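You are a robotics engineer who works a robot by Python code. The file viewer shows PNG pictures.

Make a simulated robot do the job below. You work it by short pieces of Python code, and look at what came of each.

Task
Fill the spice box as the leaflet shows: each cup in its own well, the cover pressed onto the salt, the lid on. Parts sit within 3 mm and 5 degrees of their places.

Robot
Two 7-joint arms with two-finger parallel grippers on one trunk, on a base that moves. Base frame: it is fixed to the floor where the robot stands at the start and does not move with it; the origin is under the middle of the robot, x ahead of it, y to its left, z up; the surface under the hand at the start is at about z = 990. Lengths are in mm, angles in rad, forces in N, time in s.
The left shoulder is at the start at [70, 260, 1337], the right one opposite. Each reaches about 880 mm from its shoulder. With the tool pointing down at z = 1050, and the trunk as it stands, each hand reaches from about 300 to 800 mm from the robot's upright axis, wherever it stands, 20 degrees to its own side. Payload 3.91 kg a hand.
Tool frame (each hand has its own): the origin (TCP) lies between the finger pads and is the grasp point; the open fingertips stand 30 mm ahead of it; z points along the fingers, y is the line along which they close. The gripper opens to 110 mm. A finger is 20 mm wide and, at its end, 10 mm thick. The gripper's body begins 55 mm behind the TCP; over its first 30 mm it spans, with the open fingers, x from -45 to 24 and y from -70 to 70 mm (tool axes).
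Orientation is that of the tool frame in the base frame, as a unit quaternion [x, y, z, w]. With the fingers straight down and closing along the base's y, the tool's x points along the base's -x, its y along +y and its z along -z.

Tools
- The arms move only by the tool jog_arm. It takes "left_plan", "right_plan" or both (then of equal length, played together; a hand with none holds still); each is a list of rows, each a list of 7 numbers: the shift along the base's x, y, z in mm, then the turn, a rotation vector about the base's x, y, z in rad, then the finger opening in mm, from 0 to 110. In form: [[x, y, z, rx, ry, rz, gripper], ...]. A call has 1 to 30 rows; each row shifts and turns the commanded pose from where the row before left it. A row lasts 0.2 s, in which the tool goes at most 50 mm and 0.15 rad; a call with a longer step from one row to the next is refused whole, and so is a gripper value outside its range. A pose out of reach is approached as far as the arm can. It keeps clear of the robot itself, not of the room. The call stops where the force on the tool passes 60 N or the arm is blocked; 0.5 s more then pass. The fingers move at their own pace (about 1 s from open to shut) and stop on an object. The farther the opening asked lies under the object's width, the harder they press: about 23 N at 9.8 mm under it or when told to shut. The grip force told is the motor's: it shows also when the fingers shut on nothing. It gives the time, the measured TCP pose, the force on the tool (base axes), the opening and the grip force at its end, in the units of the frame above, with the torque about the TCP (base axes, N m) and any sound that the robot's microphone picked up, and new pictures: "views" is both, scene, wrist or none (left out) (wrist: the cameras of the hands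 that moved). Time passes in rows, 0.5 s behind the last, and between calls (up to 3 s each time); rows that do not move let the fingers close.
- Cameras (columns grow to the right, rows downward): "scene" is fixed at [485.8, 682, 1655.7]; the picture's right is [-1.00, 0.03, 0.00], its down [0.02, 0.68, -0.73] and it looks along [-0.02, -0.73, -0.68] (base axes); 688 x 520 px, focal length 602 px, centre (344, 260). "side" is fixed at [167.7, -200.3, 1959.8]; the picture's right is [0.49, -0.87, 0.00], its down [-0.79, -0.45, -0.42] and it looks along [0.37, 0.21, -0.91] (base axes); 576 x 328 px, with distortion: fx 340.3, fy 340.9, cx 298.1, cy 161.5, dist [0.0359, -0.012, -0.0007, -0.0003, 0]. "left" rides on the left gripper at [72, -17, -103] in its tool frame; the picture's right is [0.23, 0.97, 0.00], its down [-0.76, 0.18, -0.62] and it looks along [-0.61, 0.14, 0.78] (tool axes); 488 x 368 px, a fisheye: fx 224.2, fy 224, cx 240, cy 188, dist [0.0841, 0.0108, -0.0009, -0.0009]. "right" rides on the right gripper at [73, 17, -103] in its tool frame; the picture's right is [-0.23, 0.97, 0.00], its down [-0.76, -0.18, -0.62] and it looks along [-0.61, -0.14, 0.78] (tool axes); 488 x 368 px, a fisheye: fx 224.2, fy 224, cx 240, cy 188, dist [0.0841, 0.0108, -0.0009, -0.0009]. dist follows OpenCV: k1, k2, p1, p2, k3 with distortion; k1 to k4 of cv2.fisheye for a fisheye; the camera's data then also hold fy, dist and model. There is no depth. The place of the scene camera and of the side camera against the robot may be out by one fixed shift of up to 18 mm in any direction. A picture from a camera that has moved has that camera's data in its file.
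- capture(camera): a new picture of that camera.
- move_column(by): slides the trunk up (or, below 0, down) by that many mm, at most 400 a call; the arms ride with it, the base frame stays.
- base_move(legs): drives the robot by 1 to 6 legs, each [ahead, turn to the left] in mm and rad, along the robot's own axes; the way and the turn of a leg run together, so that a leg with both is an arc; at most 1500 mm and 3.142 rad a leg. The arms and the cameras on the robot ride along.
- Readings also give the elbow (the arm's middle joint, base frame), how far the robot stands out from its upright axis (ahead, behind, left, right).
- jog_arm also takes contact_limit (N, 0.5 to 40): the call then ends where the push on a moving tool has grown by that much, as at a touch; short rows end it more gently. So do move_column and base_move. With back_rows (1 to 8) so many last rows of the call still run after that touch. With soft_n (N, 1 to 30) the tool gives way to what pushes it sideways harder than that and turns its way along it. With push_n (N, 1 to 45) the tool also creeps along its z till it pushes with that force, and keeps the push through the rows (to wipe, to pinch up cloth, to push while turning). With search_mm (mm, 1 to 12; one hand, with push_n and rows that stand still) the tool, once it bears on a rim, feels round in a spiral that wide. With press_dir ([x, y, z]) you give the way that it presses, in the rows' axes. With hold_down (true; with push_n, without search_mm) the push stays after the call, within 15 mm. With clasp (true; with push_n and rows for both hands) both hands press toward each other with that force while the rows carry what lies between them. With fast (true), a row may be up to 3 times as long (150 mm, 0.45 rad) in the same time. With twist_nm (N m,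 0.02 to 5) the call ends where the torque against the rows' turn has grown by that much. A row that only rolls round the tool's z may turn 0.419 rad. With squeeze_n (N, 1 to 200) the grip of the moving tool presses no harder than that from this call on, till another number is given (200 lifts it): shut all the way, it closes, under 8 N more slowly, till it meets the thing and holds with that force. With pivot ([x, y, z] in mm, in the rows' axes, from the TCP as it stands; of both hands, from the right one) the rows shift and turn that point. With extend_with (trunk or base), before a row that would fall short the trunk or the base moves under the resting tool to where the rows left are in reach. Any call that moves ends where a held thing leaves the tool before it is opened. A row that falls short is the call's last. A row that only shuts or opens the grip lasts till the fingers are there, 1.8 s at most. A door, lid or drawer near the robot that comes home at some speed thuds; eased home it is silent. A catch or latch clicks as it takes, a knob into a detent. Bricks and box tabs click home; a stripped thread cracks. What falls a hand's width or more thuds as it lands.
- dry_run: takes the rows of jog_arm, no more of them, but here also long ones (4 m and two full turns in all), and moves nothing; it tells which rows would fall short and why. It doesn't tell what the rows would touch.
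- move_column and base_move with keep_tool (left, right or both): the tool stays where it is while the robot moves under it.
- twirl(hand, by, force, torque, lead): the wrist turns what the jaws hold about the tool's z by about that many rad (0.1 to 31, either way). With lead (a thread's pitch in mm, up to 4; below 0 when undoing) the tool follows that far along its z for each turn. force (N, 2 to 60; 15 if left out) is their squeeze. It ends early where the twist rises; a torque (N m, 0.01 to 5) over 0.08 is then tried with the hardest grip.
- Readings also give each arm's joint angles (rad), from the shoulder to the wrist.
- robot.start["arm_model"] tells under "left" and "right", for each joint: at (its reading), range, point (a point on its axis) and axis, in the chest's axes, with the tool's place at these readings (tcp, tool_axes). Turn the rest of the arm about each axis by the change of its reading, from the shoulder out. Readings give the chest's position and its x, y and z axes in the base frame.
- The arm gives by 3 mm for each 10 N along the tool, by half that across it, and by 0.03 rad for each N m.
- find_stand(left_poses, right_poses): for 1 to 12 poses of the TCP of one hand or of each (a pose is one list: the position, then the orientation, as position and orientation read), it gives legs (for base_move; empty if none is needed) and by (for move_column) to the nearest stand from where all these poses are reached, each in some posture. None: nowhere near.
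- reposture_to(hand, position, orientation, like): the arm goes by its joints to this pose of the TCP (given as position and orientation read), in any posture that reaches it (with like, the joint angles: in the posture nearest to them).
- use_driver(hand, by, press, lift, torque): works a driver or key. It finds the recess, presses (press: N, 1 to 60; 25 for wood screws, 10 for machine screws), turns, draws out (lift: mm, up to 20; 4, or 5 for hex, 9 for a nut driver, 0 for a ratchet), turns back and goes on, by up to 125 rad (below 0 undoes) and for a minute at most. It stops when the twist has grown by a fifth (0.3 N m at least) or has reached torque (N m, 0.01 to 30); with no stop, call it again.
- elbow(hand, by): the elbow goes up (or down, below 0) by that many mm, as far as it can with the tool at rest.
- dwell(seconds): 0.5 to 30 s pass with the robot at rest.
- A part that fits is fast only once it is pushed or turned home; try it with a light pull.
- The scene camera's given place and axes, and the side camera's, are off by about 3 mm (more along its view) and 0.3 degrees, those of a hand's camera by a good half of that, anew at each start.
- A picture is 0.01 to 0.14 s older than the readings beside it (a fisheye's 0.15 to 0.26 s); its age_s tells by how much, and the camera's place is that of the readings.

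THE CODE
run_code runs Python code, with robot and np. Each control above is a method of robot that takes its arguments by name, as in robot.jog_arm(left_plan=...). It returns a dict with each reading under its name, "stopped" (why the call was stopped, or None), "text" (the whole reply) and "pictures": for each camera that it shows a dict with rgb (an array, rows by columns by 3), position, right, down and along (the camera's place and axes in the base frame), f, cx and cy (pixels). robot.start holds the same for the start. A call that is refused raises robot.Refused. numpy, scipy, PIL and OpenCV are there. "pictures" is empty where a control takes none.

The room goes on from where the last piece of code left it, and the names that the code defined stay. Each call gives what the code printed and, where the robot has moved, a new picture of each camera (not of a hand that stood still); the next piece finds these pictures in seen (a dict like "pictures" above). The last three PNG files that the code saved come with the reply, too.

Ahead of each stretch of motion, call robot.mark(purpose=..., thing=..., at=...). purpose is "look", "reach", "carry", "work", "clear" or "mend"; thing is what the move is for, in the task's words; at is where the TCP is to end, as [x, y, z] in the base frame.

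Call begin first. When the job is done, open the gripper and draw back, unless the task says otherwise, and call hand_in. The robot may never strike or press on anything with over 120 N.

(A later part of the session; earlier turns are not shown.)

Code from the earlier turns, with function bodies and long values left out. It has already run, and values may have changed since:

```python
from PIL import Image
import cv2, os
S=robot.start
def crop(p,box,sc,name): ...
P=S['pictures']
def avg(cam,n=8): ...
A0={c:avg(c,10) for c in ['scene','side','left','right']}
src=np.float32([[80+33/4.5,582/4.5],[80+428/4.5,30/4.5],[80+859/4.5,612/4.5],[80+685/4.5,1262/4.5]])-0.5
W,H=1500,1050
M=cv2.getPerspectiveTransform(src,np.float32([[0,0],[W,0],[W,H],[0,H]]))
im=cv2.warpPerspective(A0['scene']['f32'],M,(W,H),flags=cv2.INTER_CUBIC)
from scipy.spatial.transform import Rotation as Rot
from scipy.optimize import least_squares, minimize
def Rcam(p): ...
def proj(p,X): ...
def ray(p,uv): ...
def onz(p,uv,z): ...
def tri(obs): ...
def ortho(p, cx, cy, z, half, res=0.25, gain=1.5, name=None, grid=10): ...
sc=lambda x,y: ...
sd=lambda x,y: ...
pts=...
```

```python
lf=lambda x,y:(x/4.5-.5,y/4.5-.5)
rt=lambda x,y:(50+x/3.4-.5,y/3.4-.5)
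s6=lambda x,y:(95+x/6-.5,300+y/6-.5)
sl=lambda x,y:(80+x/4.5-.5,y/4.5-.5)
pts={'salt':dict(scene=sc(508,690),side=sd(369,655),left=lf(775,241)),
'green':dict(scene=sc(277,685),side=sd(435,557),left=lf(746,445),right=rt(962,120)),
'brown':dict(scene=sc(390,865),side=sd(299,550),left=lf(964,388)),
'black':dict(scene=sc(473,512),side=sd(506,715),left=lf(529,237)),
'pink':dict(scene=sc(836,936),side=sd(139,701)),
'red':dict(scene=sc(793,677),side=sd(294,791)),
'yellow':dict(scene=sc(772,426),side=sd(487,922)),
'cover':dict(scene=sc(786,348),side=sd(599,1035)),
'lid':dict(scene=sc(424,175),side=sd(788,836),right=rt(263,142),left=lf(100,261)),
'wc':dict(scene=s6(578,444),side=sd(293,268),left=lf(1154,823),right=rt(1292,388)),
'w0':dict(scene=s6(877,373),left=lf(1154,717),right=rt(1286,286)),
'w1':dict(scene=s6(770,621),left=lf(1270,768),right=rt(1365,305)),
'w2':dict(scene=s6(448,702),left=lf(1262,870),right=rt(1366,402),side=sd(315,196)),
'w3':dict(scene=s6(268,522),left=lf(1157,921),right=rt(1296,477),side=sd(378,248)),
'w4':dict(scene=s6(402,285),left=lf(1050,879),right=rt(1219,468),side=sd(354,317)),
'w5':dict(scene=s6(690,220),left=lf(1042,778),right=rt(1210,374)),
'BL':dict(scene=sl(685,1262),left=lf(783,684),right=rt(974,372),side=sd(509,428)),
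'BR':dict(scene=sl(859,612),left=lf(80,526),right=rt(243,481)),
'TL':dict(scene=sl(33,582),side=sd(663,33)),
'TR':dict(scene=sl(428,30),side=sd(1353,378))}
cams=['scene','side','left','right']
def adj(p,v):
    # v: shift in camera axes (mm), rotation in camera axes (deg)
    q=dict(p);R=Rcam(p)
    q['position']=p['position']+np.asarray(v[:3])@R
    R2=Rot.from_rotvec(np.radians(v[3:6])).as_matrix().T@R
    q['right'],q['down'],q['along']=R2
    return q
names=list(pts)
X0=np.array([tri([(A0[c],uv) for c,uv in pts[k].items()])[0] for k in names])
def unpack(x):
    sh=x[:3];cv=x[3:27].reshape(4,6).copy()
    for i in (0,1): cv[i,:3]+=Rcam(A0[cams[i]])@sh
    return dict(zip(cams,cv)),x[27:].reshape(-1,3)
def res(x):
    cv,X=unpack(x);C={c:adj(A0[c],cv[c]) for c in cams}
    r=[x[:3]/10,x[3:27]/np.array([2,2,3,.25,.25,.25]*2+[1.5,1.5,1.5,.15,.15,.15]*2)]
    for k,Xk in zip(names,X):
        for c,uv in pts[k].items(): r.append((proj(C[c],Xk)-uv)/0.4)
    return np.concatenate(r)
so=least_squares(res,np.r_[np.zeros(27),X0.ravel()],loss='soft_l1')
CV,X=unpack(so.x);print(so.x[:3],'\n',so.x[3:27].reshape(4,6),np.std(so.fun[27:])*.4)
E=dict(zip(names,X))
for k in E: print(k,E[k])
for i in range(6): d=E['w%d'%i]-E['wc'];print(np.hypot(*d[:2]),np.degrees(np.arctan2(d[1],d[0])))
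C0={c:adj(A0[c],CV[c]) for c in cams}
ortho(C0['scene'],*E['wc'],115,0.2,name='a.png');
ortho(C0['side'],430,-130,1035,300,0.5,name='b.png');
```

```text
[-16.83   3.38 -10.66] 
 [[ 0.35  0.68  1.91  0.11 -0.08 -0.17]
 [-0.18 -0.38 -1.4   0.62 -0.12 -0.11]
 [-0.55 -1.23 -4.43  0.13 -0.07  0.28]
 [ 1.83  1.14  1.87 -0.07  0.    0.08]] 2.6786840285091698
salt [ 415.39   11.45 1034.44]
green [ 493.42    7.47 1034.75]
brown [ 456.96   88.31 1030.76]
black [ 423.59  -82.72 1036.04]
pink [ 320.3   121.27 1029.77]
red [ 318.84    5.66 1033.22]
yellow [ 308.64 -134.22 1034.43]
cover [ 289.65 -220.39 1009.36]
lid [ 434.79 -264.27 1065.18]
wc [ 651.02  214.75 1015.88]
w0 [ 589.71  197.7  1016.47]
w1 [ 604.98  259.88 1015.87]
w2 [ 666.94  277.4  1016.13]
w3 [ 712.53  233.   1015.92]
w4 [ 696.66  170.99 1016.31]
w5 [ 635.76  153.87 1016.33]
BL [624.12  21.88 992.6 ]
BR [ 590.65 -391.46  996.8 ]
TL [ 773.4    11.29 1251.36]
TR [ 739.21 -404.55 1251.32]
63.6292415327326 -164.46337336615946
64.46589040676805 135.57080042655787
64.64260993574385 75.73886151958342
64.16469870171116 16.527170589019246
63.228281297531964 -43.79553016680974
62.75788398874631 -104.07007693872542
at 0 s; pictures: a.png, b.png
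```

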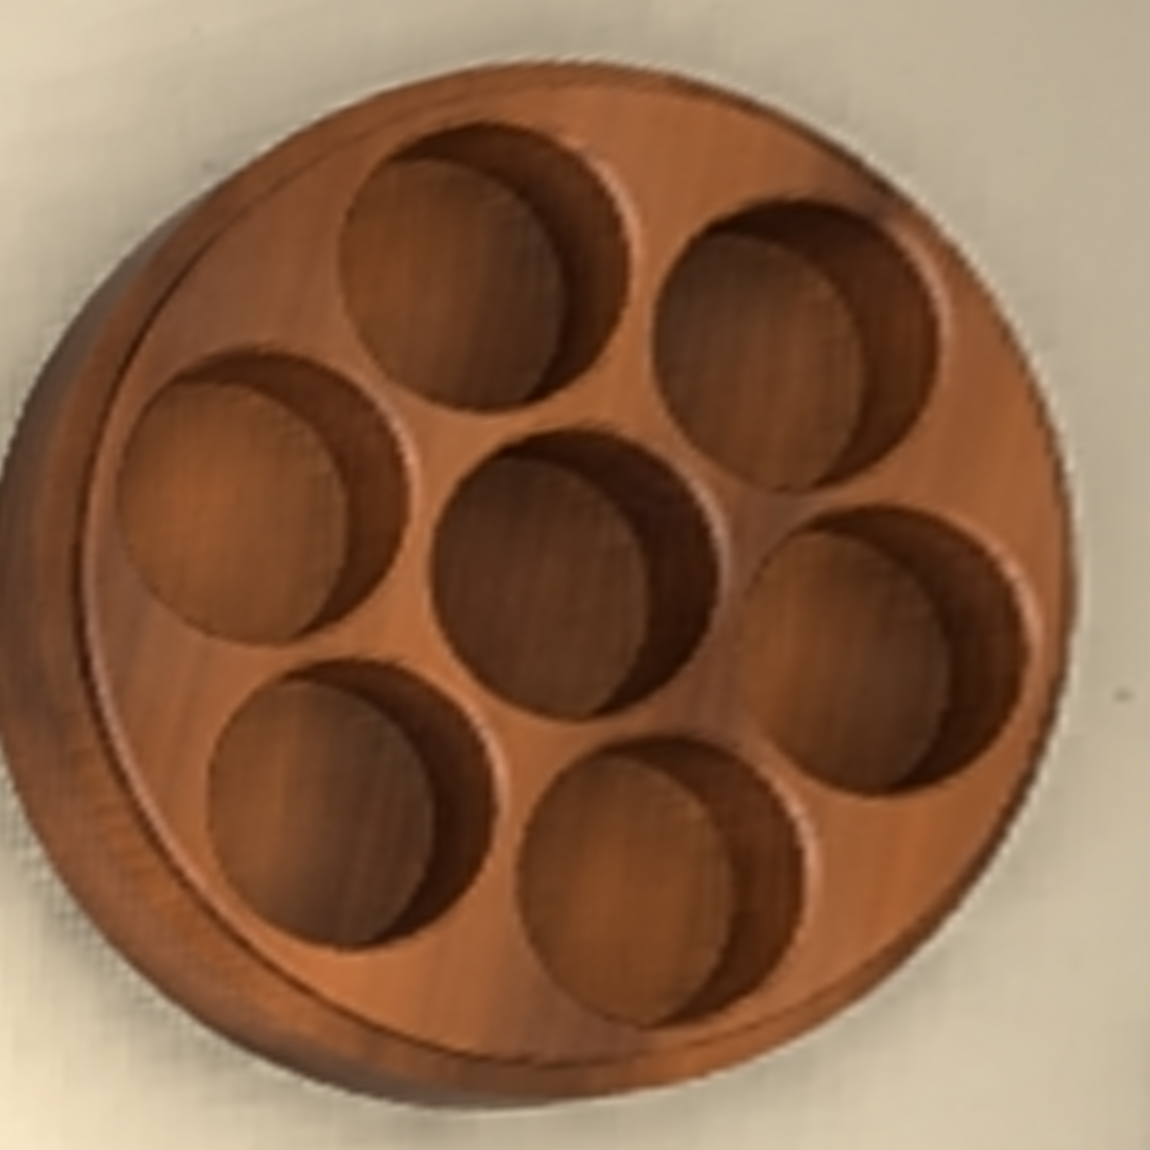

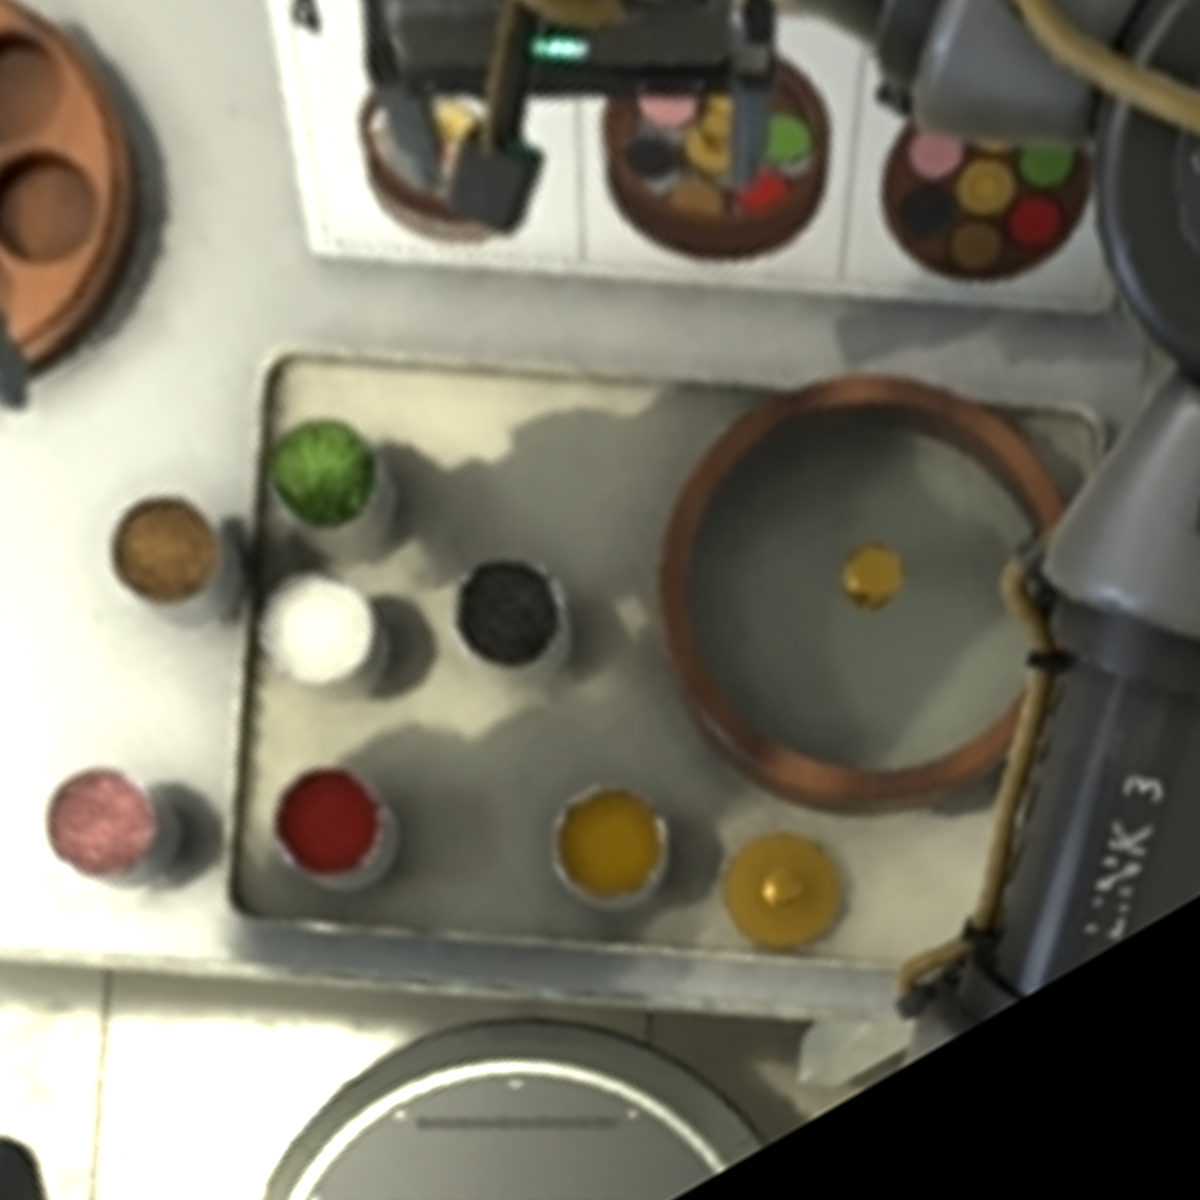

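```python
for k in names: print(k,{c:np.round(proj(C0[c],E[k])-uv,1) for c,uv in pts[k].items()})
r=robot.capture(camera='left');print(r['text'])
for c in ['left','right']:
    R=Rot.from_quat(S[c+'_orientation']).as_matrix()
    print(S[c+'_position'],S[c+'_orientation'],R.T@(A0[c]['position']-S[c+'_position']),'\n',np.round(Rcam(A0[c])@R*1000))
```

```text
salt {'scene': array([0.1, 0.1]), 'side': array([-0.3,  0.1]), 'left': array([-0.2,  0.3])}
green {'scene': array([-0.3,  0.1]), 'side': array([-0.1,  0.7]), 'left': array([-0.3,  0. ]), 'right': array([ 0.2, -0.1])}
brown {'scene': array([-0.1, -0.1]), 'side': array([0.3, 0.1]), 'left': array([ 0.3, -0.1])}
black {'scene': array([-0.2,  0.1]), 'side': array([-0.4,  0. ]), 'left': array([-0.2, -0.1])}
pink {'scene': array([0.1, 0. ]), 'side': array([ 0.1, -0.1])}
red {'scene': array([0., 0.]), 'side': array([ 0., -0.])}
yellow {'scene': array([-0.1, -0. ]), 'side': array([-0.1,  0.1])}
cover {'scene': array([-0., -0.]), 'side': array([-0.,  0.])}
lid {'scene': array([ 0.4, -0. ]), 'side': array([ 0.4, -0.5]), 'right': array([0.1, 0.1]), 'left': array([ 0.1, -0.2])}
wc {'scene': array([0.2, 0.1]), 'side': array([0.8, 0.1]), 'left': array([0.2, 0.5]), 'right': array([-0., -0.])}
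w0 {'scene': array([-0.1, -0.1]), 'left': array([ 0.1, -0.1]), 'right': array([ 0. , -0.1])}
w1 {'scene': array([0.1, 0. ]), 'left': array([-0., -0.]), 'right': array([0. , 0.2])}
w2 {'scene': array([-0., -0.]), 'left': array([0. , 0.1]), 'right': array([-0.1,  0.2]), 'side': array([-17.5,   4.8])}
w3 {'scene': array([ 0. , -0.1]), 'left': array([-0. , -0.3]), 'right': array([-0.2,  0.1]), 'side': array([-13., -11.])}
w4 {'scene': array([0.2, 0.1]), 'left': array([ 0.1, -0.1]), 'right': array([ 0., -0.]), 'side': array([  5.8, -15.4])}
w5 {'scene': array([0.1, 0.1]), 'left': array([-0.1,  0.2]), 'right': array([ 0., -0.])}
BL {'scene': array([-0.3, -0.1]), 'left': array([0.1, 0. ]), 'right': array([-0.1, -0.7]), 'side': array([ 0.1, -0. ])}
BR {'scene': array([ 0. , -0.1]), 'left': array([ 0. , -0.3]), 'right': array([0.1, 0.2])}
TL {'scene': array([0., 0.]), 'side': array([ 0. , -0.1])}
TR {'scene': array([-0.1, -0. ]), 'side': array([-0.1,  0.1])}
taken
[439.4, 129.0, 1311.5] [-0.001, 1.0, 0.0, -0.001] [  73.64  -16.45 -102.55] 
 [[ 226.  974.    1.]
 [-760.  177. -626.]
 [-610.  140.  780.]]
[539.1, -140.6, 1274.8] [0.001, 1.0, 0.0, 0.001] [  74.53   18.55 -101.65] 
 [[-226.  974.   -1.]
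 [-763. -177. -621.]
 [-605. -139.  784.]]
at 0 s; pictures: none, as the robot has not moved
```

```python
del pts['w2']['side'];pts['w3']['side']=sd(315,196);pts['w4']['side']=sd(378,248);pts['w5']['side']=sd(354,317)
so=least_squares(res,so.x,loss='soft_l1')
CV,X=unpack(so.x);print(so.x[:3],'\n',so.x[3:27].reshape(4,6),np.std(so.fun[27:])*.4)
E=dict(zip(names,X))
for k in E: print(k,E[k])
C0={c:adj(A0[c],CV[c]) for c in cams}
Q0=Rot.from_quat([0,1,0,0])
def Ry(yaw): return Rot.from_euler('z',yaw,degrees=True)*Q0
def dr(hand,pos,yaw,cur=S):
    d=np.array(pos)-cur[hand+'_position'];rv=(Ry(yaw)*Rot.from_quat(cur[hand+'_orientation']).inv()).as_rotvec()
    return robot.dry_run(**{hand+'_plan':[list(map(float,[*d,*rv,80]))]})
r=dr('left',[415,11,1050],0);print(r)
for nm,pos in [('cover',[290,-220,1030]),('lid',[435,-264,1075]),('far',[716,234,1052]),('yellow',[309,-134,1050]),('red',[319,6,1050]),('pink',[320,121,1047])]:
    for yaw in (-90,-60,-30,0,30):
        print(nm,yaw,dr('left',pos,yaw)['text'][:300])
print(dr('right',[651,215,1070],40)['text'])
```

```text
0.59  0.84  3.14  0.12 -0.05 -0.19]
 [-0.21 -0.8  -1.82  0.44  0.03  0.02]
 [-0.38 -1.26 -4.62  0.11 -0.03  0.28]
 [ 1.31  1.27  2.13 -0.08  0.05  0.08]] 0.18348911114418343
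salt [ 415.63   11.38 1032.9 ]
green [ 493.81    7.5  1033.35]
brown [ 457.34   88.41 1029.13]
black [ 423.81  -83.14 1034.44]
pink [ 320.45  121.57 1028.37]
red [ 318.94    5.75 1031.89]
yellow [ 308.6  -134.43 1033.11]
cover [ 289.44 -220.89 1007.92]
lid [ 435.02 -265.27 1063.7 ]
wc [ 651.73  215.49 1014.62]
w0 [ 590.3   198.5  1015.31]
w1 [ 605.59  260.85 1014.8 ]
w2 [ 667.5  278.5 1015.1]
w3 [ 713.17  234.36 1015.4 ]
w4 [ 697.64  171.58 1015.08]
w5 [ 636.46  154.65 1015.24]
BL [624.94  21.92 991.01]
BR [ 591.39 -392.69  995.17]
TL [ 774.99   10.45 1249.78]
TR [ 740.37 -406.28 1250.  ]
{'stopped': None, 'text': 'every row is in reach', 'every row is in reach': '', 'pictures': {}}
cover -90 left hand would fall short: row 1 (row 1: the arm would meet the robot's body; short by 314.0 mm and 1.047 rad; no clear posture reaches the last pose from here; it does with the tool turned by [-0.524, 0.0, 0.0] rad about the base axes; with extend_with the robot looks for a place from which the ro
cover -60 left hand would fall short: row 1 (row 1: the arm would meet the robot's body; short by 216.0 mm and 0.471 rad; no clear posture reaches the last pose from here; it does with the tool turned by [-0.262, 0.454, 0.0] rad about the base axes; with extend_with the robot looks for a place from which the 
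cover -30 left hand would fall short: row 1 (row 1: the arm would meet the robot's body; short by 177.0 mm and 0.192 rad; no clear posture reaches the last pose from here; it does with the tool turned by [-0.454, 0.262, 0.0] rad about the base axes; with extend_with the robot looks for a place from which the 
cover 0 left hand would fall short: row 1 (row 1: the arm would meet the robot's body; short by 165.0 mm and 0.0 rad; no clear posture reaches the last pose from here; it does with the tool turned by [-0.524, 0.0, 0.0] rad about the base axes; with extend_with the robot looks for a place from which the rows
cover 30 left hand would fall short: row 1 (row 1: the arm would meet the robot's body; short by 165.0 mm and 0.192 rad; no clear posture reaches the last pose from here; it does with the tool turned by [-0.506, 0.14, 0.0] rad about the base axes; with extend_with the robot looks for a place from which the r
lid -90 left hand would fall short: row 1 (row 1: joint 3, 7 at its end (1 is at the shoulder); short by 332.0 mm and 1.152 rad; no clear posture reaches the last pose from here; it does with the tool turned by [-0.524, 0.0, 0.0] rad about the base axes; with extend_with the robot looks for a place from whi
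lid -60 left hand would fall short: row 1 (row 1: the arm would meet the robot's body; short by 270.0 mm and 0.611 rad; no clear posture reaches the last pose from here; it does with the tool turned by [-0.454, -0.262, 0.0] rad about the base axes; with extend_with the robot looks for a place from which the
lid -30 left hand would fall short: row 1 (row 1: the arm would meet the other arm; short by 234.0 mm and 0.262 rad; no clear posture reaches the last pose from here; it does with the tool turned by [-0.506, -0.14, 0.0] rad about the base axes; with extend_with the robot looks for a place from which the row
lid 0 left hand would fall short: row 1 (row 1: the arm would meet the other arm; short by 234.0 mm and 0.0 rad; no clear posture reaches the last pose from here; it does with the tool turned by [-0.524, 0.0, 0.0] rad about the base axes; with extend_with the robot looks for a place from which the rows ar
lid 30 left hand would fall short: row 1 (row 1: the arm would meet the other arm; short by 234.0 mm and 0.262 rad; no clear posture reaches the last pose from here; it does with the tool turned by [-0.454, -0.262, 0.0] rad about the base axes; with extend_with the robot looks for a place from which the ro
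far -90 left hand would fall short: row 1 (row 1: joint 3, 7 at its end (1 is at the shoulder); short by 373.0 mm and 1.501 rad; another posture of the arm reaches the last pose; with extend_with the robot looks for a place from which the rows are in reach)
far -60 left hand would fall short: row 1 (row 1: joint 3, 7 at its end (1 is at the shoulder); short by 368.0 mm and 0.995 rad; another posture of the arm reaches the last pose; with extend_with the robot looks for a place from which the rows are in reach)
far -30 left hand would fall short: row 1 (row 1: joint 3, 7 at its end (1 is at the shoulder); short by 356.0 mm and 0.471 rad; another posture of the arm reaches the last pose; with extend_with the robot looks for a place from which the rows are in reach)
far 0 left hand would fall short: row 1 (row 1: joint 3, 7 at its end (1 is at the shoulder); short by 330.0 mm and 0.0 rad; another posture of the arm reaches the last pose; with extend_with the robot looks for a place from which the rows are in reach)
far 30 left hand would fall short: row 1 (row 1: joint 3, 7 at its end (1 is at the shoulder); short by 208.0 mm and 0.279 rad; another posture of the arm reaches the last pose; with extend_with the robot looks for a place from which the rows are in reach)
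yellow -90 left hand would fall short: row 1 (row 1: joint 3, 7 at its end (1 is at the shoulder); short by 297.0 mm and 1.204 rad; another posture of the arm reaches the last pose; with extend_with the robot looks for a place from which the rows are in reach)
yellow -60 left hand would fall short: row 1 (row 1: the arm would meet the robot's body; short by 187.0 mm and 0.506 rad; the last pose is in reach with the trunk moved by -50.0 mm; with extend_with the robot looks for a place from which the rows are in reach)
yellow -30 left hand would fall short: row 1 (row 1: the arm would meet the robot's body; short by 81.0 mm and 0.105 rad; the last pose is in reach with the trunk moved by -300.0 mm; with extend_with the robot looks for a place from which the rows are in reach)
yellow 0 left hand would fall short: row 1 (row 1: the arm would meet the robot's body; short by 60.0 mm and 0.0 rad; the last pose is in reach with the trunk moved by -50.0 mm; with extend_with the robot looks for a place from which the rows are in reach)
yellow 30 left hand would fall short: row 1 (row 1: the arm would meet the robot's body; short by 60.0 mm and 0.087 rad; the last pose is in reach with the trunk moved by -50.0 mm; with extend_with the robot looks for a place from which the rows are in reach)
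red -90 left hand would fall short: row 1 (row 1: joint 3, 7 at its end (1 is at the shoulder); short by 264.0 mm and 1.344 rad; another posture of the arm reaches the last pose; with extend_with the robot looks for a place from which the rows are in reach)
red -60 left hand would fall short: row 1 (row 1: joint 3, 7 at its end (1 is at the shoulder); short by 212.0 mm and 0.716 rad; another posture of the arm reaches the last pose; with extend_with the robot looks for a place from which the rows are in reach)
red -30 every row is in reach
red 0 every row is in reach
red 30 every row is in reach
pink -90 left hand would fall short: row 1 (row 1: joint 3, 7 at its end (1 is at the shoulder); short by 259.0 mm and 1.414 rad; another posture of the arm reaches the last pose; with extend_with the robot looks for a place from which the rows are in reach)
pink -60 left hand would fall short: row 1 (row 1: joint 3, 7 at its end (1 is at the shoulder); short by 235.0 mm and 0.855 rad; another posture of the arm reaches the last pose; with extend_with the robot looks for a place from which the rows are in reach)
pink -30 every row is in reach
pink 0 every row is in reach
pink 30 every row is in reach
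right hand would fall short: row 1 (row 1: the arm would meet the robot's body; short by 183.0 mm and 0.297 rad; no clear posture reaches the last pose from here; with extend_with the robot looks for a place from which the rows are in reach)
at 0 s; pictures: scene, side
```

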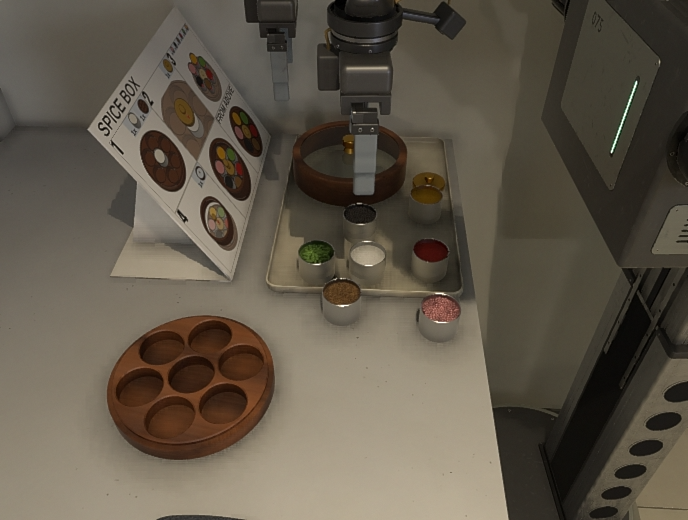

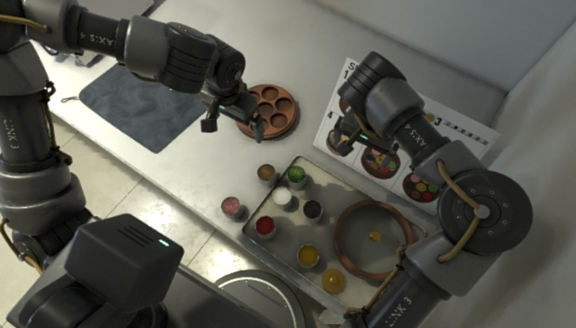

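```python
AM=S['arm_model']
def fk(hand,q,full=False):
    m=AM[hand];R=np.eye(3);t=np.zeros(3);Ps=[];Ax=[]
    for i in range(7):
        a=np.array(m['axis'][i]);a=a/np.linalg.norm(a);p=np.array(m['point'][i])
        Ps.append(R@p+t);Ax.append(R@a)
        th=q[i]-m['at'][i];K=np.array([[0,-a[2],a[1]],[a[2],0,-a[0]],[-a[1],a[0],0]])
        Ri=np.eye(3)+np.sin(th)*K+(1-np.cos(th))*K@K
        t=R@(p-Ri@p)+t;R=R@Ri
    pos=R@np.array(m['tcp'])+t;Rt=R@np.array(m['tool_axes']).T
    return (pos,Rt,np.array(Ps),np.array(Ax)) if full else (pos,Rt)
for h in AM:
    Pp=np.array(AM[h]['point']);print(h,np.linalg.norm(np.diff(Pp,axis=0),axis=1))
    print(fk(h,np.zeros(7),True))
def pose(p,yaw): return list(map(float,[*p,*Ry(yaw).as_quat()]))
picks={'cover':[290,-221,1028],'lid':[435,-265,1075],'yellow':[309,-134,1050],'red':[319,6,1050],'pink':[320,121,1047],'green':[494,7,1050]}
for hand in ('left','right'):
  for y1,y2 in ((0,16),(30,60),(-30,16),(60,76)):
    ps=[pose(p,y1) for p in picks.values()]+[pose([716,234,1090],y2),pose([667,280,1090],y2),pose([651,215,1130],y2)]
    print(hand,y1,y2,robot.find_stand(**{hand+'_poses':ps})['text'])
for y1,y2 in ((0,16),(30,60),(-30,16),(60,76)):
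    print('R cover/lid',y1,y2,robot.find_stand(right_poses=[pose(picks['cover'],y1),pose(picks['lid'],y1),pose([651,215,1130],y2),pose([651,215,1060],y2)])['text'])
```

```text
left [ 72.4  113.44 266.71 234.14  77.49  55.  ]
(array([  69.74,  260.13, -877.8 ]), array([[-1., -0.,  0.],
       [-0.,  1., -0.],
       [-0., -0., -1.]]), array([[  69.8 ,  187.8 ,    0.1 ],
       [  69.8 ,  260.2 ,    0.1 ],
       [  69.83,  260.15, -113.34],
       [ 100.85,  260.16, -378.24],
       [  69.8 ,  260.12, -610.31],
       [  69.87,  260.15, -687.8 ],
       [  69.79,  260.11, -742.8 ]]), array([[ 0., -1.,  0.],
       [ 1.,  0.,  0.],
       [-0.,  0.,  1.],
       [ 0., -1.,  0.],
       [ 1.,  0.,  0.],
       [ 0., -1.,  0.],
       [-0.,  0.,  1.]]))
right [ 72.3  113.45 266.73 234.07  77.55  55.  ]
(array([  70.06, -260.2 , -877.84]), array([[-1.,  0.,  0.],
       [ 0.,  1., -0.],
       [-0., -0., -1.]]), array([[  69.8 , -187.8 ,    0.1 ],
       [  69.8 , -260.1 ,    0.1 ],
       [  69.83, -260.13, -113.35],
       [ 100.9 , -260.11, -378.27],
       [  69.98, -260.15, -610.29],
       [  70.04, -260.21, -687.84],
       [  69.99, -260.21, -742.84]]), array([[ 0., -1.,  0.],
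       [-1.,  0., -0.],
       [ 0., -0., -1.],
       [-0., -1.,  0.],
       [-1.,  0., -0.],
       [-0., -1.,  0.],
       [ 0., -0., -1.]]))
left 0 16 legs: [[0.0, -0.983], [-270.4, 0.0], [0.0, -0.065]]
by: 0.0
left 30 60 legs: [[0.0, -1.571], [-75.0, 0.0], [0.0, 0.524]]
by: -400.0
left -30 16 legs: [[0.0, -1.571], [-75.0, 0.0], [0.0, 0.524]]
by: -400.0
left 60 76 legs: [[0.0, -0.524]]
by: -400.0
right 0 16 legs: [[0.0, 1.429], [530.3, 0.0], [0.0, -1.168]]
by: -300.0
right 30 60 legs: [[0.0, 1.429], [530.3, 0.0], [0.0, -1.168]]
by: -300.0
right -30 16 legs: [[0.0, 1.429], [530.3, 0.0], [0.0, -1.168]]
by: -300.0
right 60 76 legs: [[0.0, 1.429], [530.3, 0.0], [0.0, -1.168]]
by: -300.0
R cover/lid 0 16 legs: [[0.0, 1.326], [309.2, 0.0], [0.0, -1.326]]
by: 0.0
R cover/lid 30 60 legs: [[0.0, 1.326], [309.2, 0.0], [0.0, -1.326]]
by: 0.0
R cover/lid -30 16 legs: [[0.0, 1.326], [309.2, 0.0], [0.0, -1.326]]
by: 0.0
R cover/lid 60 76 legs: [[0.0, 1.326], [309.2, 0.0], [0.0, -1.326]]
by: 0.0
at 0 s; pictures: scene, side
```

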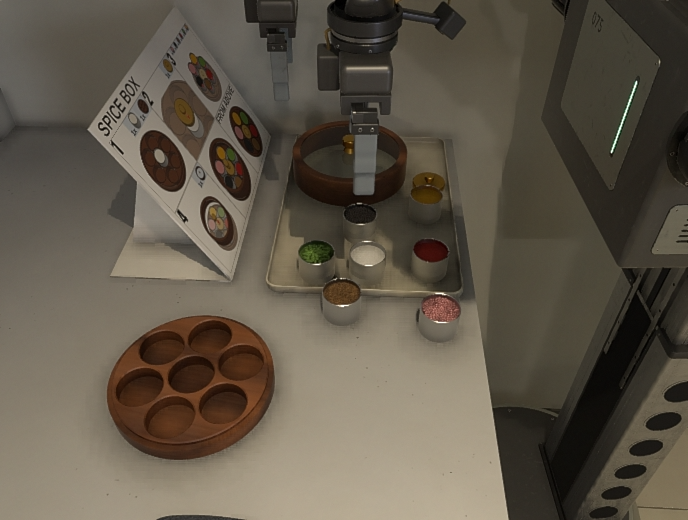

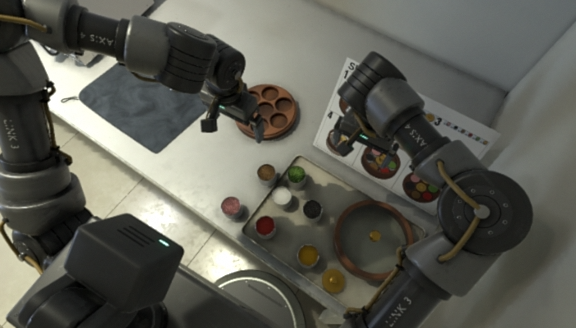

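```python
print('counter corner',onz(C0['scene'],(452,139),990),'edge',onz(C0['scene'],(506,519),990),'junction',onz(C0['scene'],(60,127),990),onz(C0['scene'],(280,134),990))
print('floor',onz(C0['scene'],(520,378),0))
for uv in [(72,30),(90,80),(105,125),(112,160)]: print(onz(C0['right'],uv,990))
Image.fromarray(np.clip((A0['scene']['f32']/255)**.6*300,0,255).astype(np.uint8)).resize((1376,1040),Image.BICUBIC).save('a.png')
Image.fromarray(np.clip((A0['side']['f32']/255)**.7*290,0,255).astype(np.uint8)).resize((1440,820),Image.BICUBIC).save('b.png')
def rows_for(hand,wps,cur,head=0):
    p=np.array(cur[hand+'_position']);R=Rot.from_quat(cur[hand+'_orientation']);rows=[]
    H=Rot.from_euler('z',-head,degrees=True)
    for w in wps:
        Hh=H if len(w)<5 else Rot.from_euler('z',-w[4],degrees=True)
        p2=Hh.apply(np.array(w[:3],float));R2=Hh*Ry(w[3])
        rows.append(list(map(float,[*(p2-p),*(R2*R.inv()).as_rotvec(),70])));p,R=p2,R2
    return rows
def short(t): return t.replace('; with extend_with the robot looks for a place from which the rows are in reach','').replace(' (1 is at the shoulder)','')[:330]
for y in (30,45,60,76,90,106,136,196):
    print('L box',y,short(robot.dry_run(left_plan=rows_for('left',[(416,11,1120,y/2),(416,11,1048,y/2),(416,11,1120,y/2),(652,215,1120,y),(652,215,1052,y),(713,234,1120,y),(713,234,1052,y)],S))['text']))
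for y in (0,30,60,90,120):
    print('R cover',y,short(robot.dry_run(right_plan=rows_for('right',[(290,-221,1120,y),(290,-221,1028,y)],S))['text']))
```

```text
counter corner [ 220.48 -379.01  990.  ] edge [284.17 400.3  990.  ] junction [1035.28 -444.7   990.  ] [ 572.78 -406.37  990.  ]
floor [-147.97 -500.01    0.  ]
[ 368.42 -388.45  990.  ]
[ 461.12 -396.8   990.  ]
[ 550.7  -412.67  990.  ]
[ 627.34 -441.9   990.  ]
L box 30 left hand would fall short: row 6, 7 (row 6: joint 3, 7 at its end; short by 94.0 mm and 0.0 rad; another posture of the arm reaches the last pose)
L box 45 left hand would fall short: row 6, 7 (row 6: joint 3, 7 at its end; short by 20.0 mm and 0.0 rad; another posture of the arm reaches the last pose)
L box 60 every row is in reach
L box 76 every row is in reach
L box 90 every row is in reach
L box 106 every row is in reach
L box 136 left hand would fall short: row 6 (row 6: joint 3 at its end; short by 5.0 mm and 0.0 rad; another posture of the arm reaches the last pose)
L box 196 left hand would fall short: row 6 (row 6: joint 3 at its end; short by 5.0 mm and 0.0 rad; another posture of the arm reaches the last pose)
R cover 0 right hand would fall short: row 1, 2 (row 1: joint 5, 7 at its end; short by 244.0 mm and 0.0 rad; the last pose is in reach with the trunk moved by -300.0 mm)
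R cover 30 right hand would fall short: row 1, 2 (row 1: joint 5, 7 at its end; short by 173.0 mm and 0.297 rad; the last pose is in reach with the trunk moved by -300.0 mm)
R cover 60 right hand would fall short: row 1, 2 (row 1: joint 4 at its end; short by 74.0 mm and 0.262 rad; the last pose is in reach with the trunk moved by -300.0 mm)
R cover 90 right hand would fall short: row 1, 2 (row 1: joint 4 at its end; short by 70.0 mm and 0.349 rad; the last pose is in reach with the trunk moved by -300.0 mm)
R cover 120 right hand would fall short: row 1, 2 (row 1: joint 3, 4 at its end; short by 69.0 mm and 0.471 rad; the last pose is in reach with the trunk moved by -300.0 mm)
at 0 s; pictures: scene, side, a.png, b.png
```

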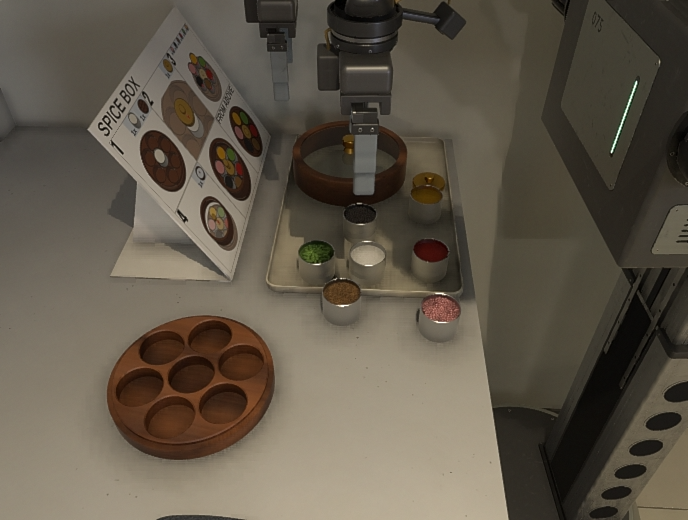

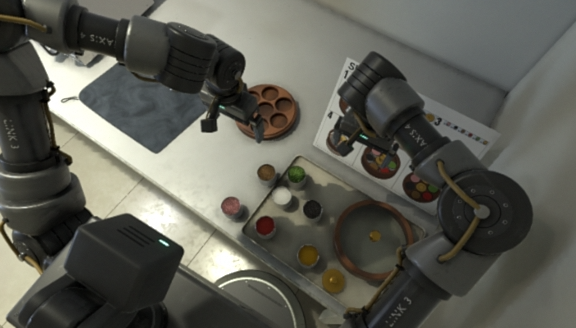

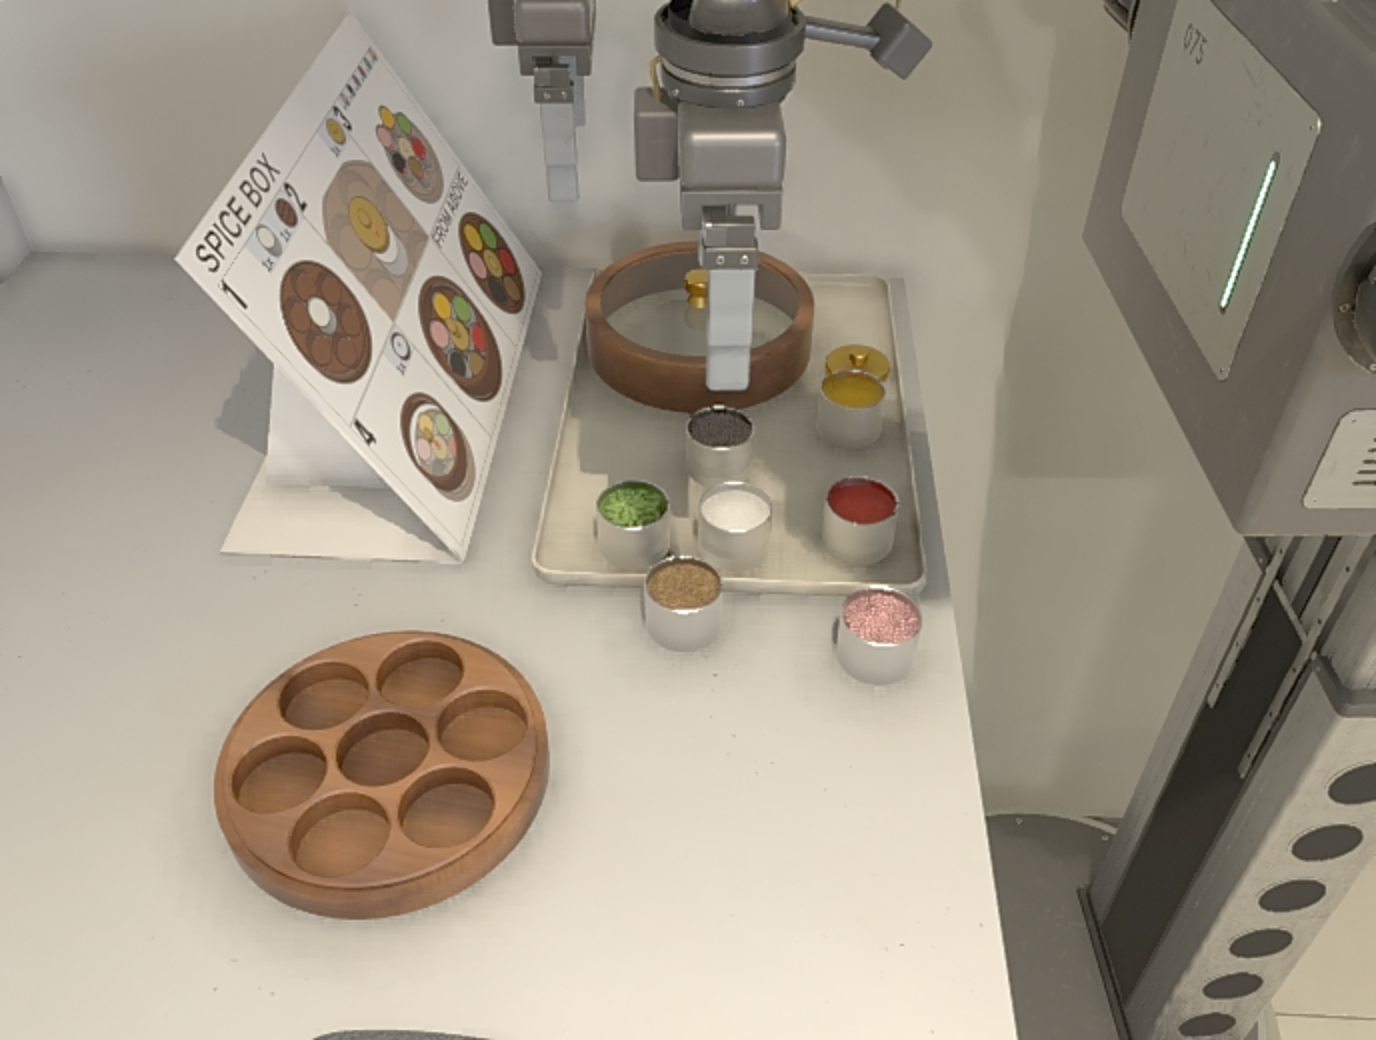

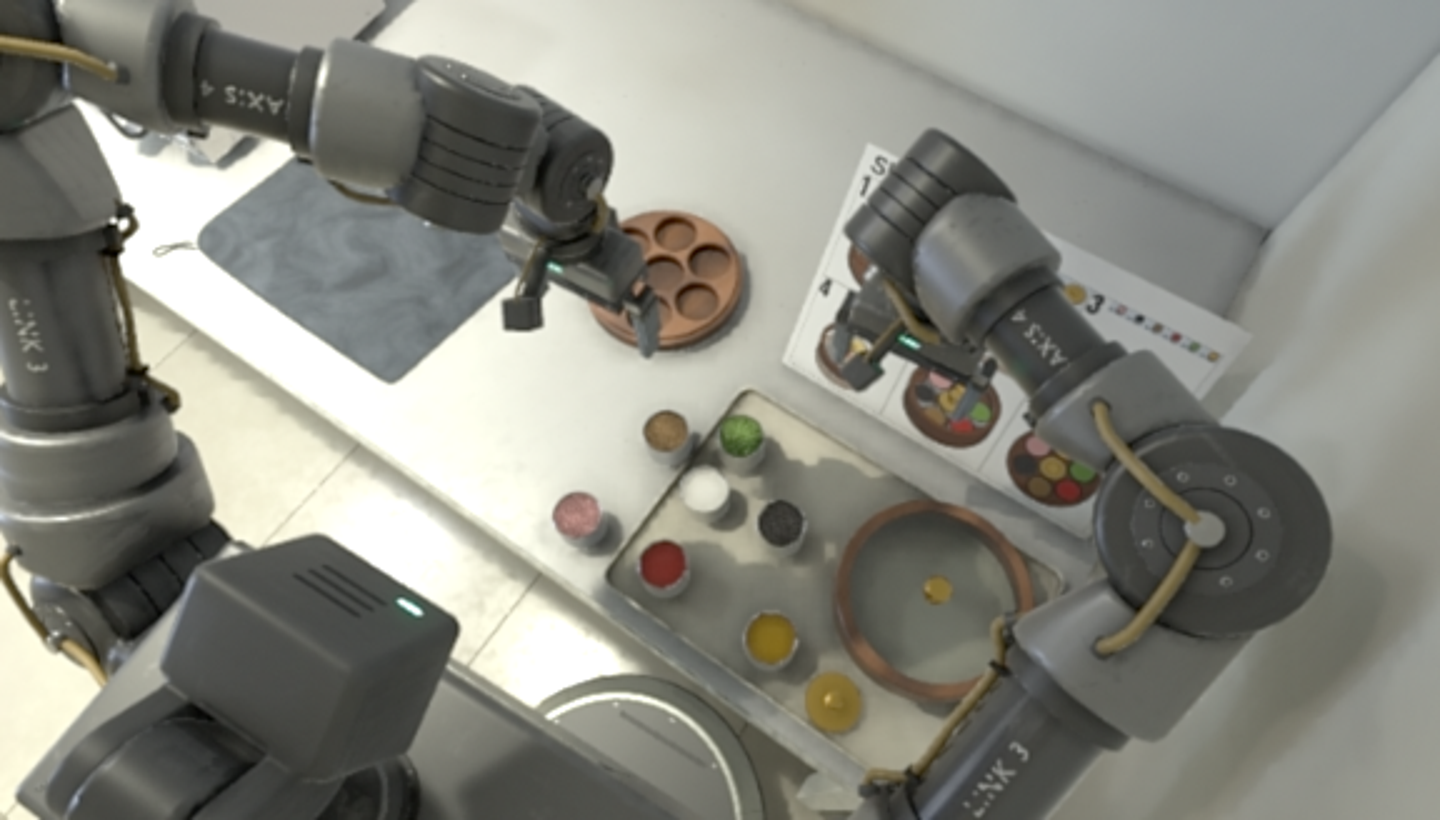

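```python
def Ro(yaw,tilt=0): return Rot.from_euler('z',yaw,degrees=True)*Rot.from_euler('y',tilt,degrees=True)*Q0
def rows_w(wps,cur,hand='left'):
    p=np.array(cur[hand+'_position']);R=Rot.from_quat(cur[hand+'_orientation']);rows=[]
    for w in wps:
        p2=np.array(w[:3],float);R2=Ro(w[3],w[4])
        rows.append(list(map(float,[*(p2-p),*(R2*R.inv()).as_rotvec(),70])));p,R=p2,R2
    return rows
def dry(wps,cur=None):
    return short(robot.dry_run(left_plan=rows_w(wps,cur or S))['text']).replace('left hand would fall short','')[:200]
pre=[(416,11,1120,45,0),(416,11,1048,45,0),(416,11,1110,45,0),(652,215,1110,76,0)]
for nm,(x,y,z) in dict(cover=(290,-221,1004),lid=(435,-265,1048),yellow=(309,-134,1020),black=(424,-83,1020)).items():
  for yaw in (75,90,105,120):
    for t in ((25,35,45) if nm in('cover','lid') else (0,15,30)):
        tp=np.array([x,y,z])-Ro(yaw,t).apply([0,0,27])
        w=pre+[(430,40,1130,yaw,t),(tp[0],tp[1],tp[2]+65,yaw,t),(*tp,yaw,t)]
        print(nm,yaw,t,dry(w)[:110])
```

```text
cover 75 25 every row is in reach
cover 75 35 every row is in reach
cover 75 45 every row is in reach
cover 90 25 every row is in reach
cover 90 35 every row is in reach
cover 90 45 every row is in reach
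cover 105 25 every row is in reach
cover 105 35 every row is in reach
cover 105 45 every row is in reach
cover 120 25 : row 6, 7 (row 6: joint 2 at its end; short by 31.0 mm and 0.0 rad; the last pose is in reach with the trunk 
cover 120 35 : row 6, 7 (row 6: joint 2, 5 at its end; short by 20.0 mm and 0.0 rad; the last pose is in reach with the tru
cover 120 45 : row 6 (row 6: joint 2, 5 at its end; short by 13.0 mm and 0.0 rad; another posture of the arm reaches the la
lid 75 25 : row 6, 7 (row 6: the arm would meet the other arm; short by 80.0 mm and 0.0 rad; another posture of the arm 
lid 75 35 : row 6, 7 (row 6: the arm would meet the other arm; short by 30.0 mm and 0.0 rad; another posture of the arm 
lid 75 45 every row is in reach
lid 90 25 : row 6, 7 (row 6: the arm would meet the other arm; short by 82.0 mm and 0.0 rad; another posture of the arm 
lid 90 35 : row 6 (row 6: the arm would meet the other arm; short by 34.0 mm and 0.0 rad; another posture of the arm rea
lid 90 45 every row is in reach
lid 105 25 : row 6 (row 6: the arm would meet the other arm; short by 24.0 mm and 0.0 rad; another posture of the arm rea
lid 105 35 every row is in reach
lid 105 45 every row is in reach
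lid 120 25 : row 6, 7 (row 6: joint 2 at its end; short by 7.0 mm and 0.0 rad; no clear posture reaches the last pose fro
lid 120 35 every row is in reach
lid 120 45 every row is in reach
yellow 75 0 every row is in reach
yellow 75 15 every row is in reach
yellow 75 30 every row is in reach
yellow 90 0 every row is in reach
yellow 90 15 every row is in reach
yellow 90 30 every row is in reach
yellow 105 0 every row is in reach
yellow 105 15 every row is in reach
yellow 105 30 every row is in reach
yellow 120 0 every row is in reach
yellow 120 15 every row is in reach
yellow 120 30 every row is in reach
black 75 0 every row is in reach
black 75 15 every row is in reach
black 75 30 every row is in reach
black 90 0 every row is in reach
black 90 15 every row is in reach
black 90 30 every row is in reach
black 105 0 every row is in reach
black 105 15 every row is in reach
black 105 30 every row is in reach
black 120 0 every row is in reach
black 120 15 every row is in reach
black 120 30 every row is in reach
at 0 s; pictures: scene, side
```

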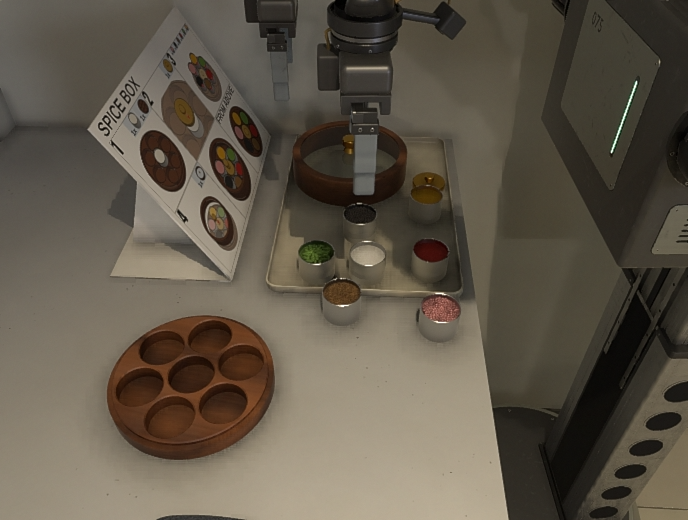

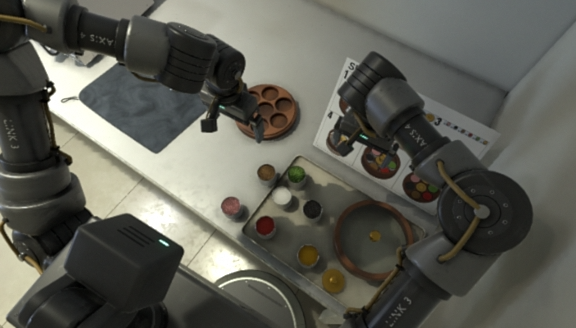

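```python
def tpos(p,yaw,t,d=27): return np.array(p,float)-Ro(yaw,t).apply([0,0,d])
for yaw in (60,75,90,100):
    for t in (5,10,15,20):
        tp=tpos((290,-221,1004),yaw,t)
        w=pre+[(400,20,1110,yaw,t),(tp[0],tp[1],tp[2]+60,yaw,t),(*tp,yaw,t)]
        print('cover',yaw,t,dry(w)[:150])
for t in (15,25,35,42):
    for yaw in (75,90,105,120,140,160):
        tp=tpos((652,215,1070),yaw,t)
        w=pre+[(430,40,1130,100,t),(tp[0],tp[1],tp[2]+50,yaw,t),(*tp,yaw,t)]
        print('box',yaw,t,dry(w)[:100])
for nm in ['salt','pink','brown','red','green']:
    for yaw in (30,45,60,76,90,106,120):
        x,y,z=E[nm]
        print(nm,yaw,dry(pre+[(x,y,1110,yaw,0),(x,y,1045,yaw,0),(x,y,1110,yaw,0),(690,215,1110,76,0)])[:100])
```

```text
cover 60 5 : row 6, 7 (row 6: joint 2, 5 at its end; short by 63.0 mm and 0.0 rad; no clear posture reaches the last pose from here; it does with the tool turned
cover 60 10 : row 6, 7 (row 6: joint 2 at its end; short by 39.0 mm and 0.0 rad; no clear posture reaches the last pose from here; it does with the tool turned by
cover 60 15 : row 6, 7 (row 6: joint 2 at its end; short by 13.0 mm and 0.0 rad; no clear posture reaches the last pose from here; it does with the base -100.0 mm
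cover 60 20 every row is in reach
cover 75 5 : row 6, 7 (row 6: joint 2, 5 at its end; short by 63.0 mm and 0.0 rad; no clear posture reaches the last pose from here; it does with the tool turned
cover 75 10 : row 6, 7 (row 6: joint 2 at its end; short by 39.0 mm and 0.0 rad; no clear posture reaches the last pose from here; it does with the tool turned by
cover 75 15 : row 6, 7 (row 6: joint 2 at its end; short by 14.0 mm and 0.0 rad; no clear posture reaches the last pose from here; it does with the base -100.0 mm
cover 75 20 every row is in reach
cover 90 5 : row 6, 7 (row 6: joint 2 at its end; short by 64.0 mm and 0.0 rad; no clear posture reaches the last pose from here; it does with the tool turned by
cover 90 10 : row 6, 7 (row 6: joint 2 at its end; short by 43.0 mm and 0.0 rad; no clear posture reaches the last pose from here; it does with the tool turned by
cover 90 15 : row 6, 7 (row 6: joint 2 at its end; short by 21.0 mm and 0.0 rad; no clear posture reaches the last pose from here; it does with the base -100.0 mm
cover 90 20 every row is in reach
cover 100 5 : row 6, 7 (row 6: joint 2, 5 at its end; short by 66.0 mm and 0.0 rad; no clear posture reaches the last pose from here; it does with the tool turned
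cover 100 10 : row 6, 7 (row 6: joint 2, 5 at its end; short by 47.0 mm and 0.0 rad; no clear posture reaches the last pose from here; it does with the tool turned
cover 100 15 : row 6, 7 (row 6: joint 2 at its end; short by 28.0 mm and 0.0 rad; the last pose is in reach with the trunk moved by -450.0 mm)
cover 100 20 : row 6, 7 (row 6: joint 2 at its end; short by 10.0 mm and 0.0 rad; the last pose is in reach with the trunk moved by 50.0 mm)
box 75 15 every row is in reach
box 90 15 every row is in reach
box 105 15 every row is in reach
box 120 15 every row is in reach
box 140 15 every row is in reach
box 160 15 every row is in reach
box 75 25 every row is in reach
box 90 25 every row is in reach
box 105 25 every row is in reach
box 120 25 every row is in reach
box 140 25 every row is in reach
box 160 25 every row is in reach
box 75 35 every row is in reach
box 90 35 every row is in reach
box 105 35 every row is in reach
box 120 35 every row is in reach
box 140 35 every row is in reach
box 160 35 every row is in reach
box 75 42 every row is in reach
box 90 42 every row is in reach
box 105 42 every row is in reach
box 120 42 every row is in reach
box 140 42 every row is in reach
box 160 42 every row is in reach
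salt 30 every row is in reach
salt 45 every row is in reach
salt 60 every row is in reach
salt 76 every row is in reach
salt 90 every row is in reach
salt 106 every row is in reach
salt 120 every row is in reach
pink 30 every row is in reach
pink 45 every row is in reach
pink 60 every row is in reach
pink 76 every row is in reach
pink 90 every row is in reach
pink 106 every row is in reach
pink 120 every row is in reach
brown 30 every row is in reach
brown 45 every row is in reach
brown 60 every row is in reach
brown 76 every row is in reach
brown 90 every row is in reach
brown 106 every row is in reach
brown 120 every row is in reach
red 30 every row is in reach
red 45 every row is in reach
red 60 every row is in reach
red 76 every row is in reach
red 90 every row is in reach
red 106 every row is in reach
red 120 every row is in reach
green 30 every row is in reach
green 45 every row is in reach
green 60 every row is in reach
green 76 every row is in reach
green 90 every row is in reach
green 106 every row is in reach
green 120 every row is in reach
at 0 s; pictures: scene, side
```

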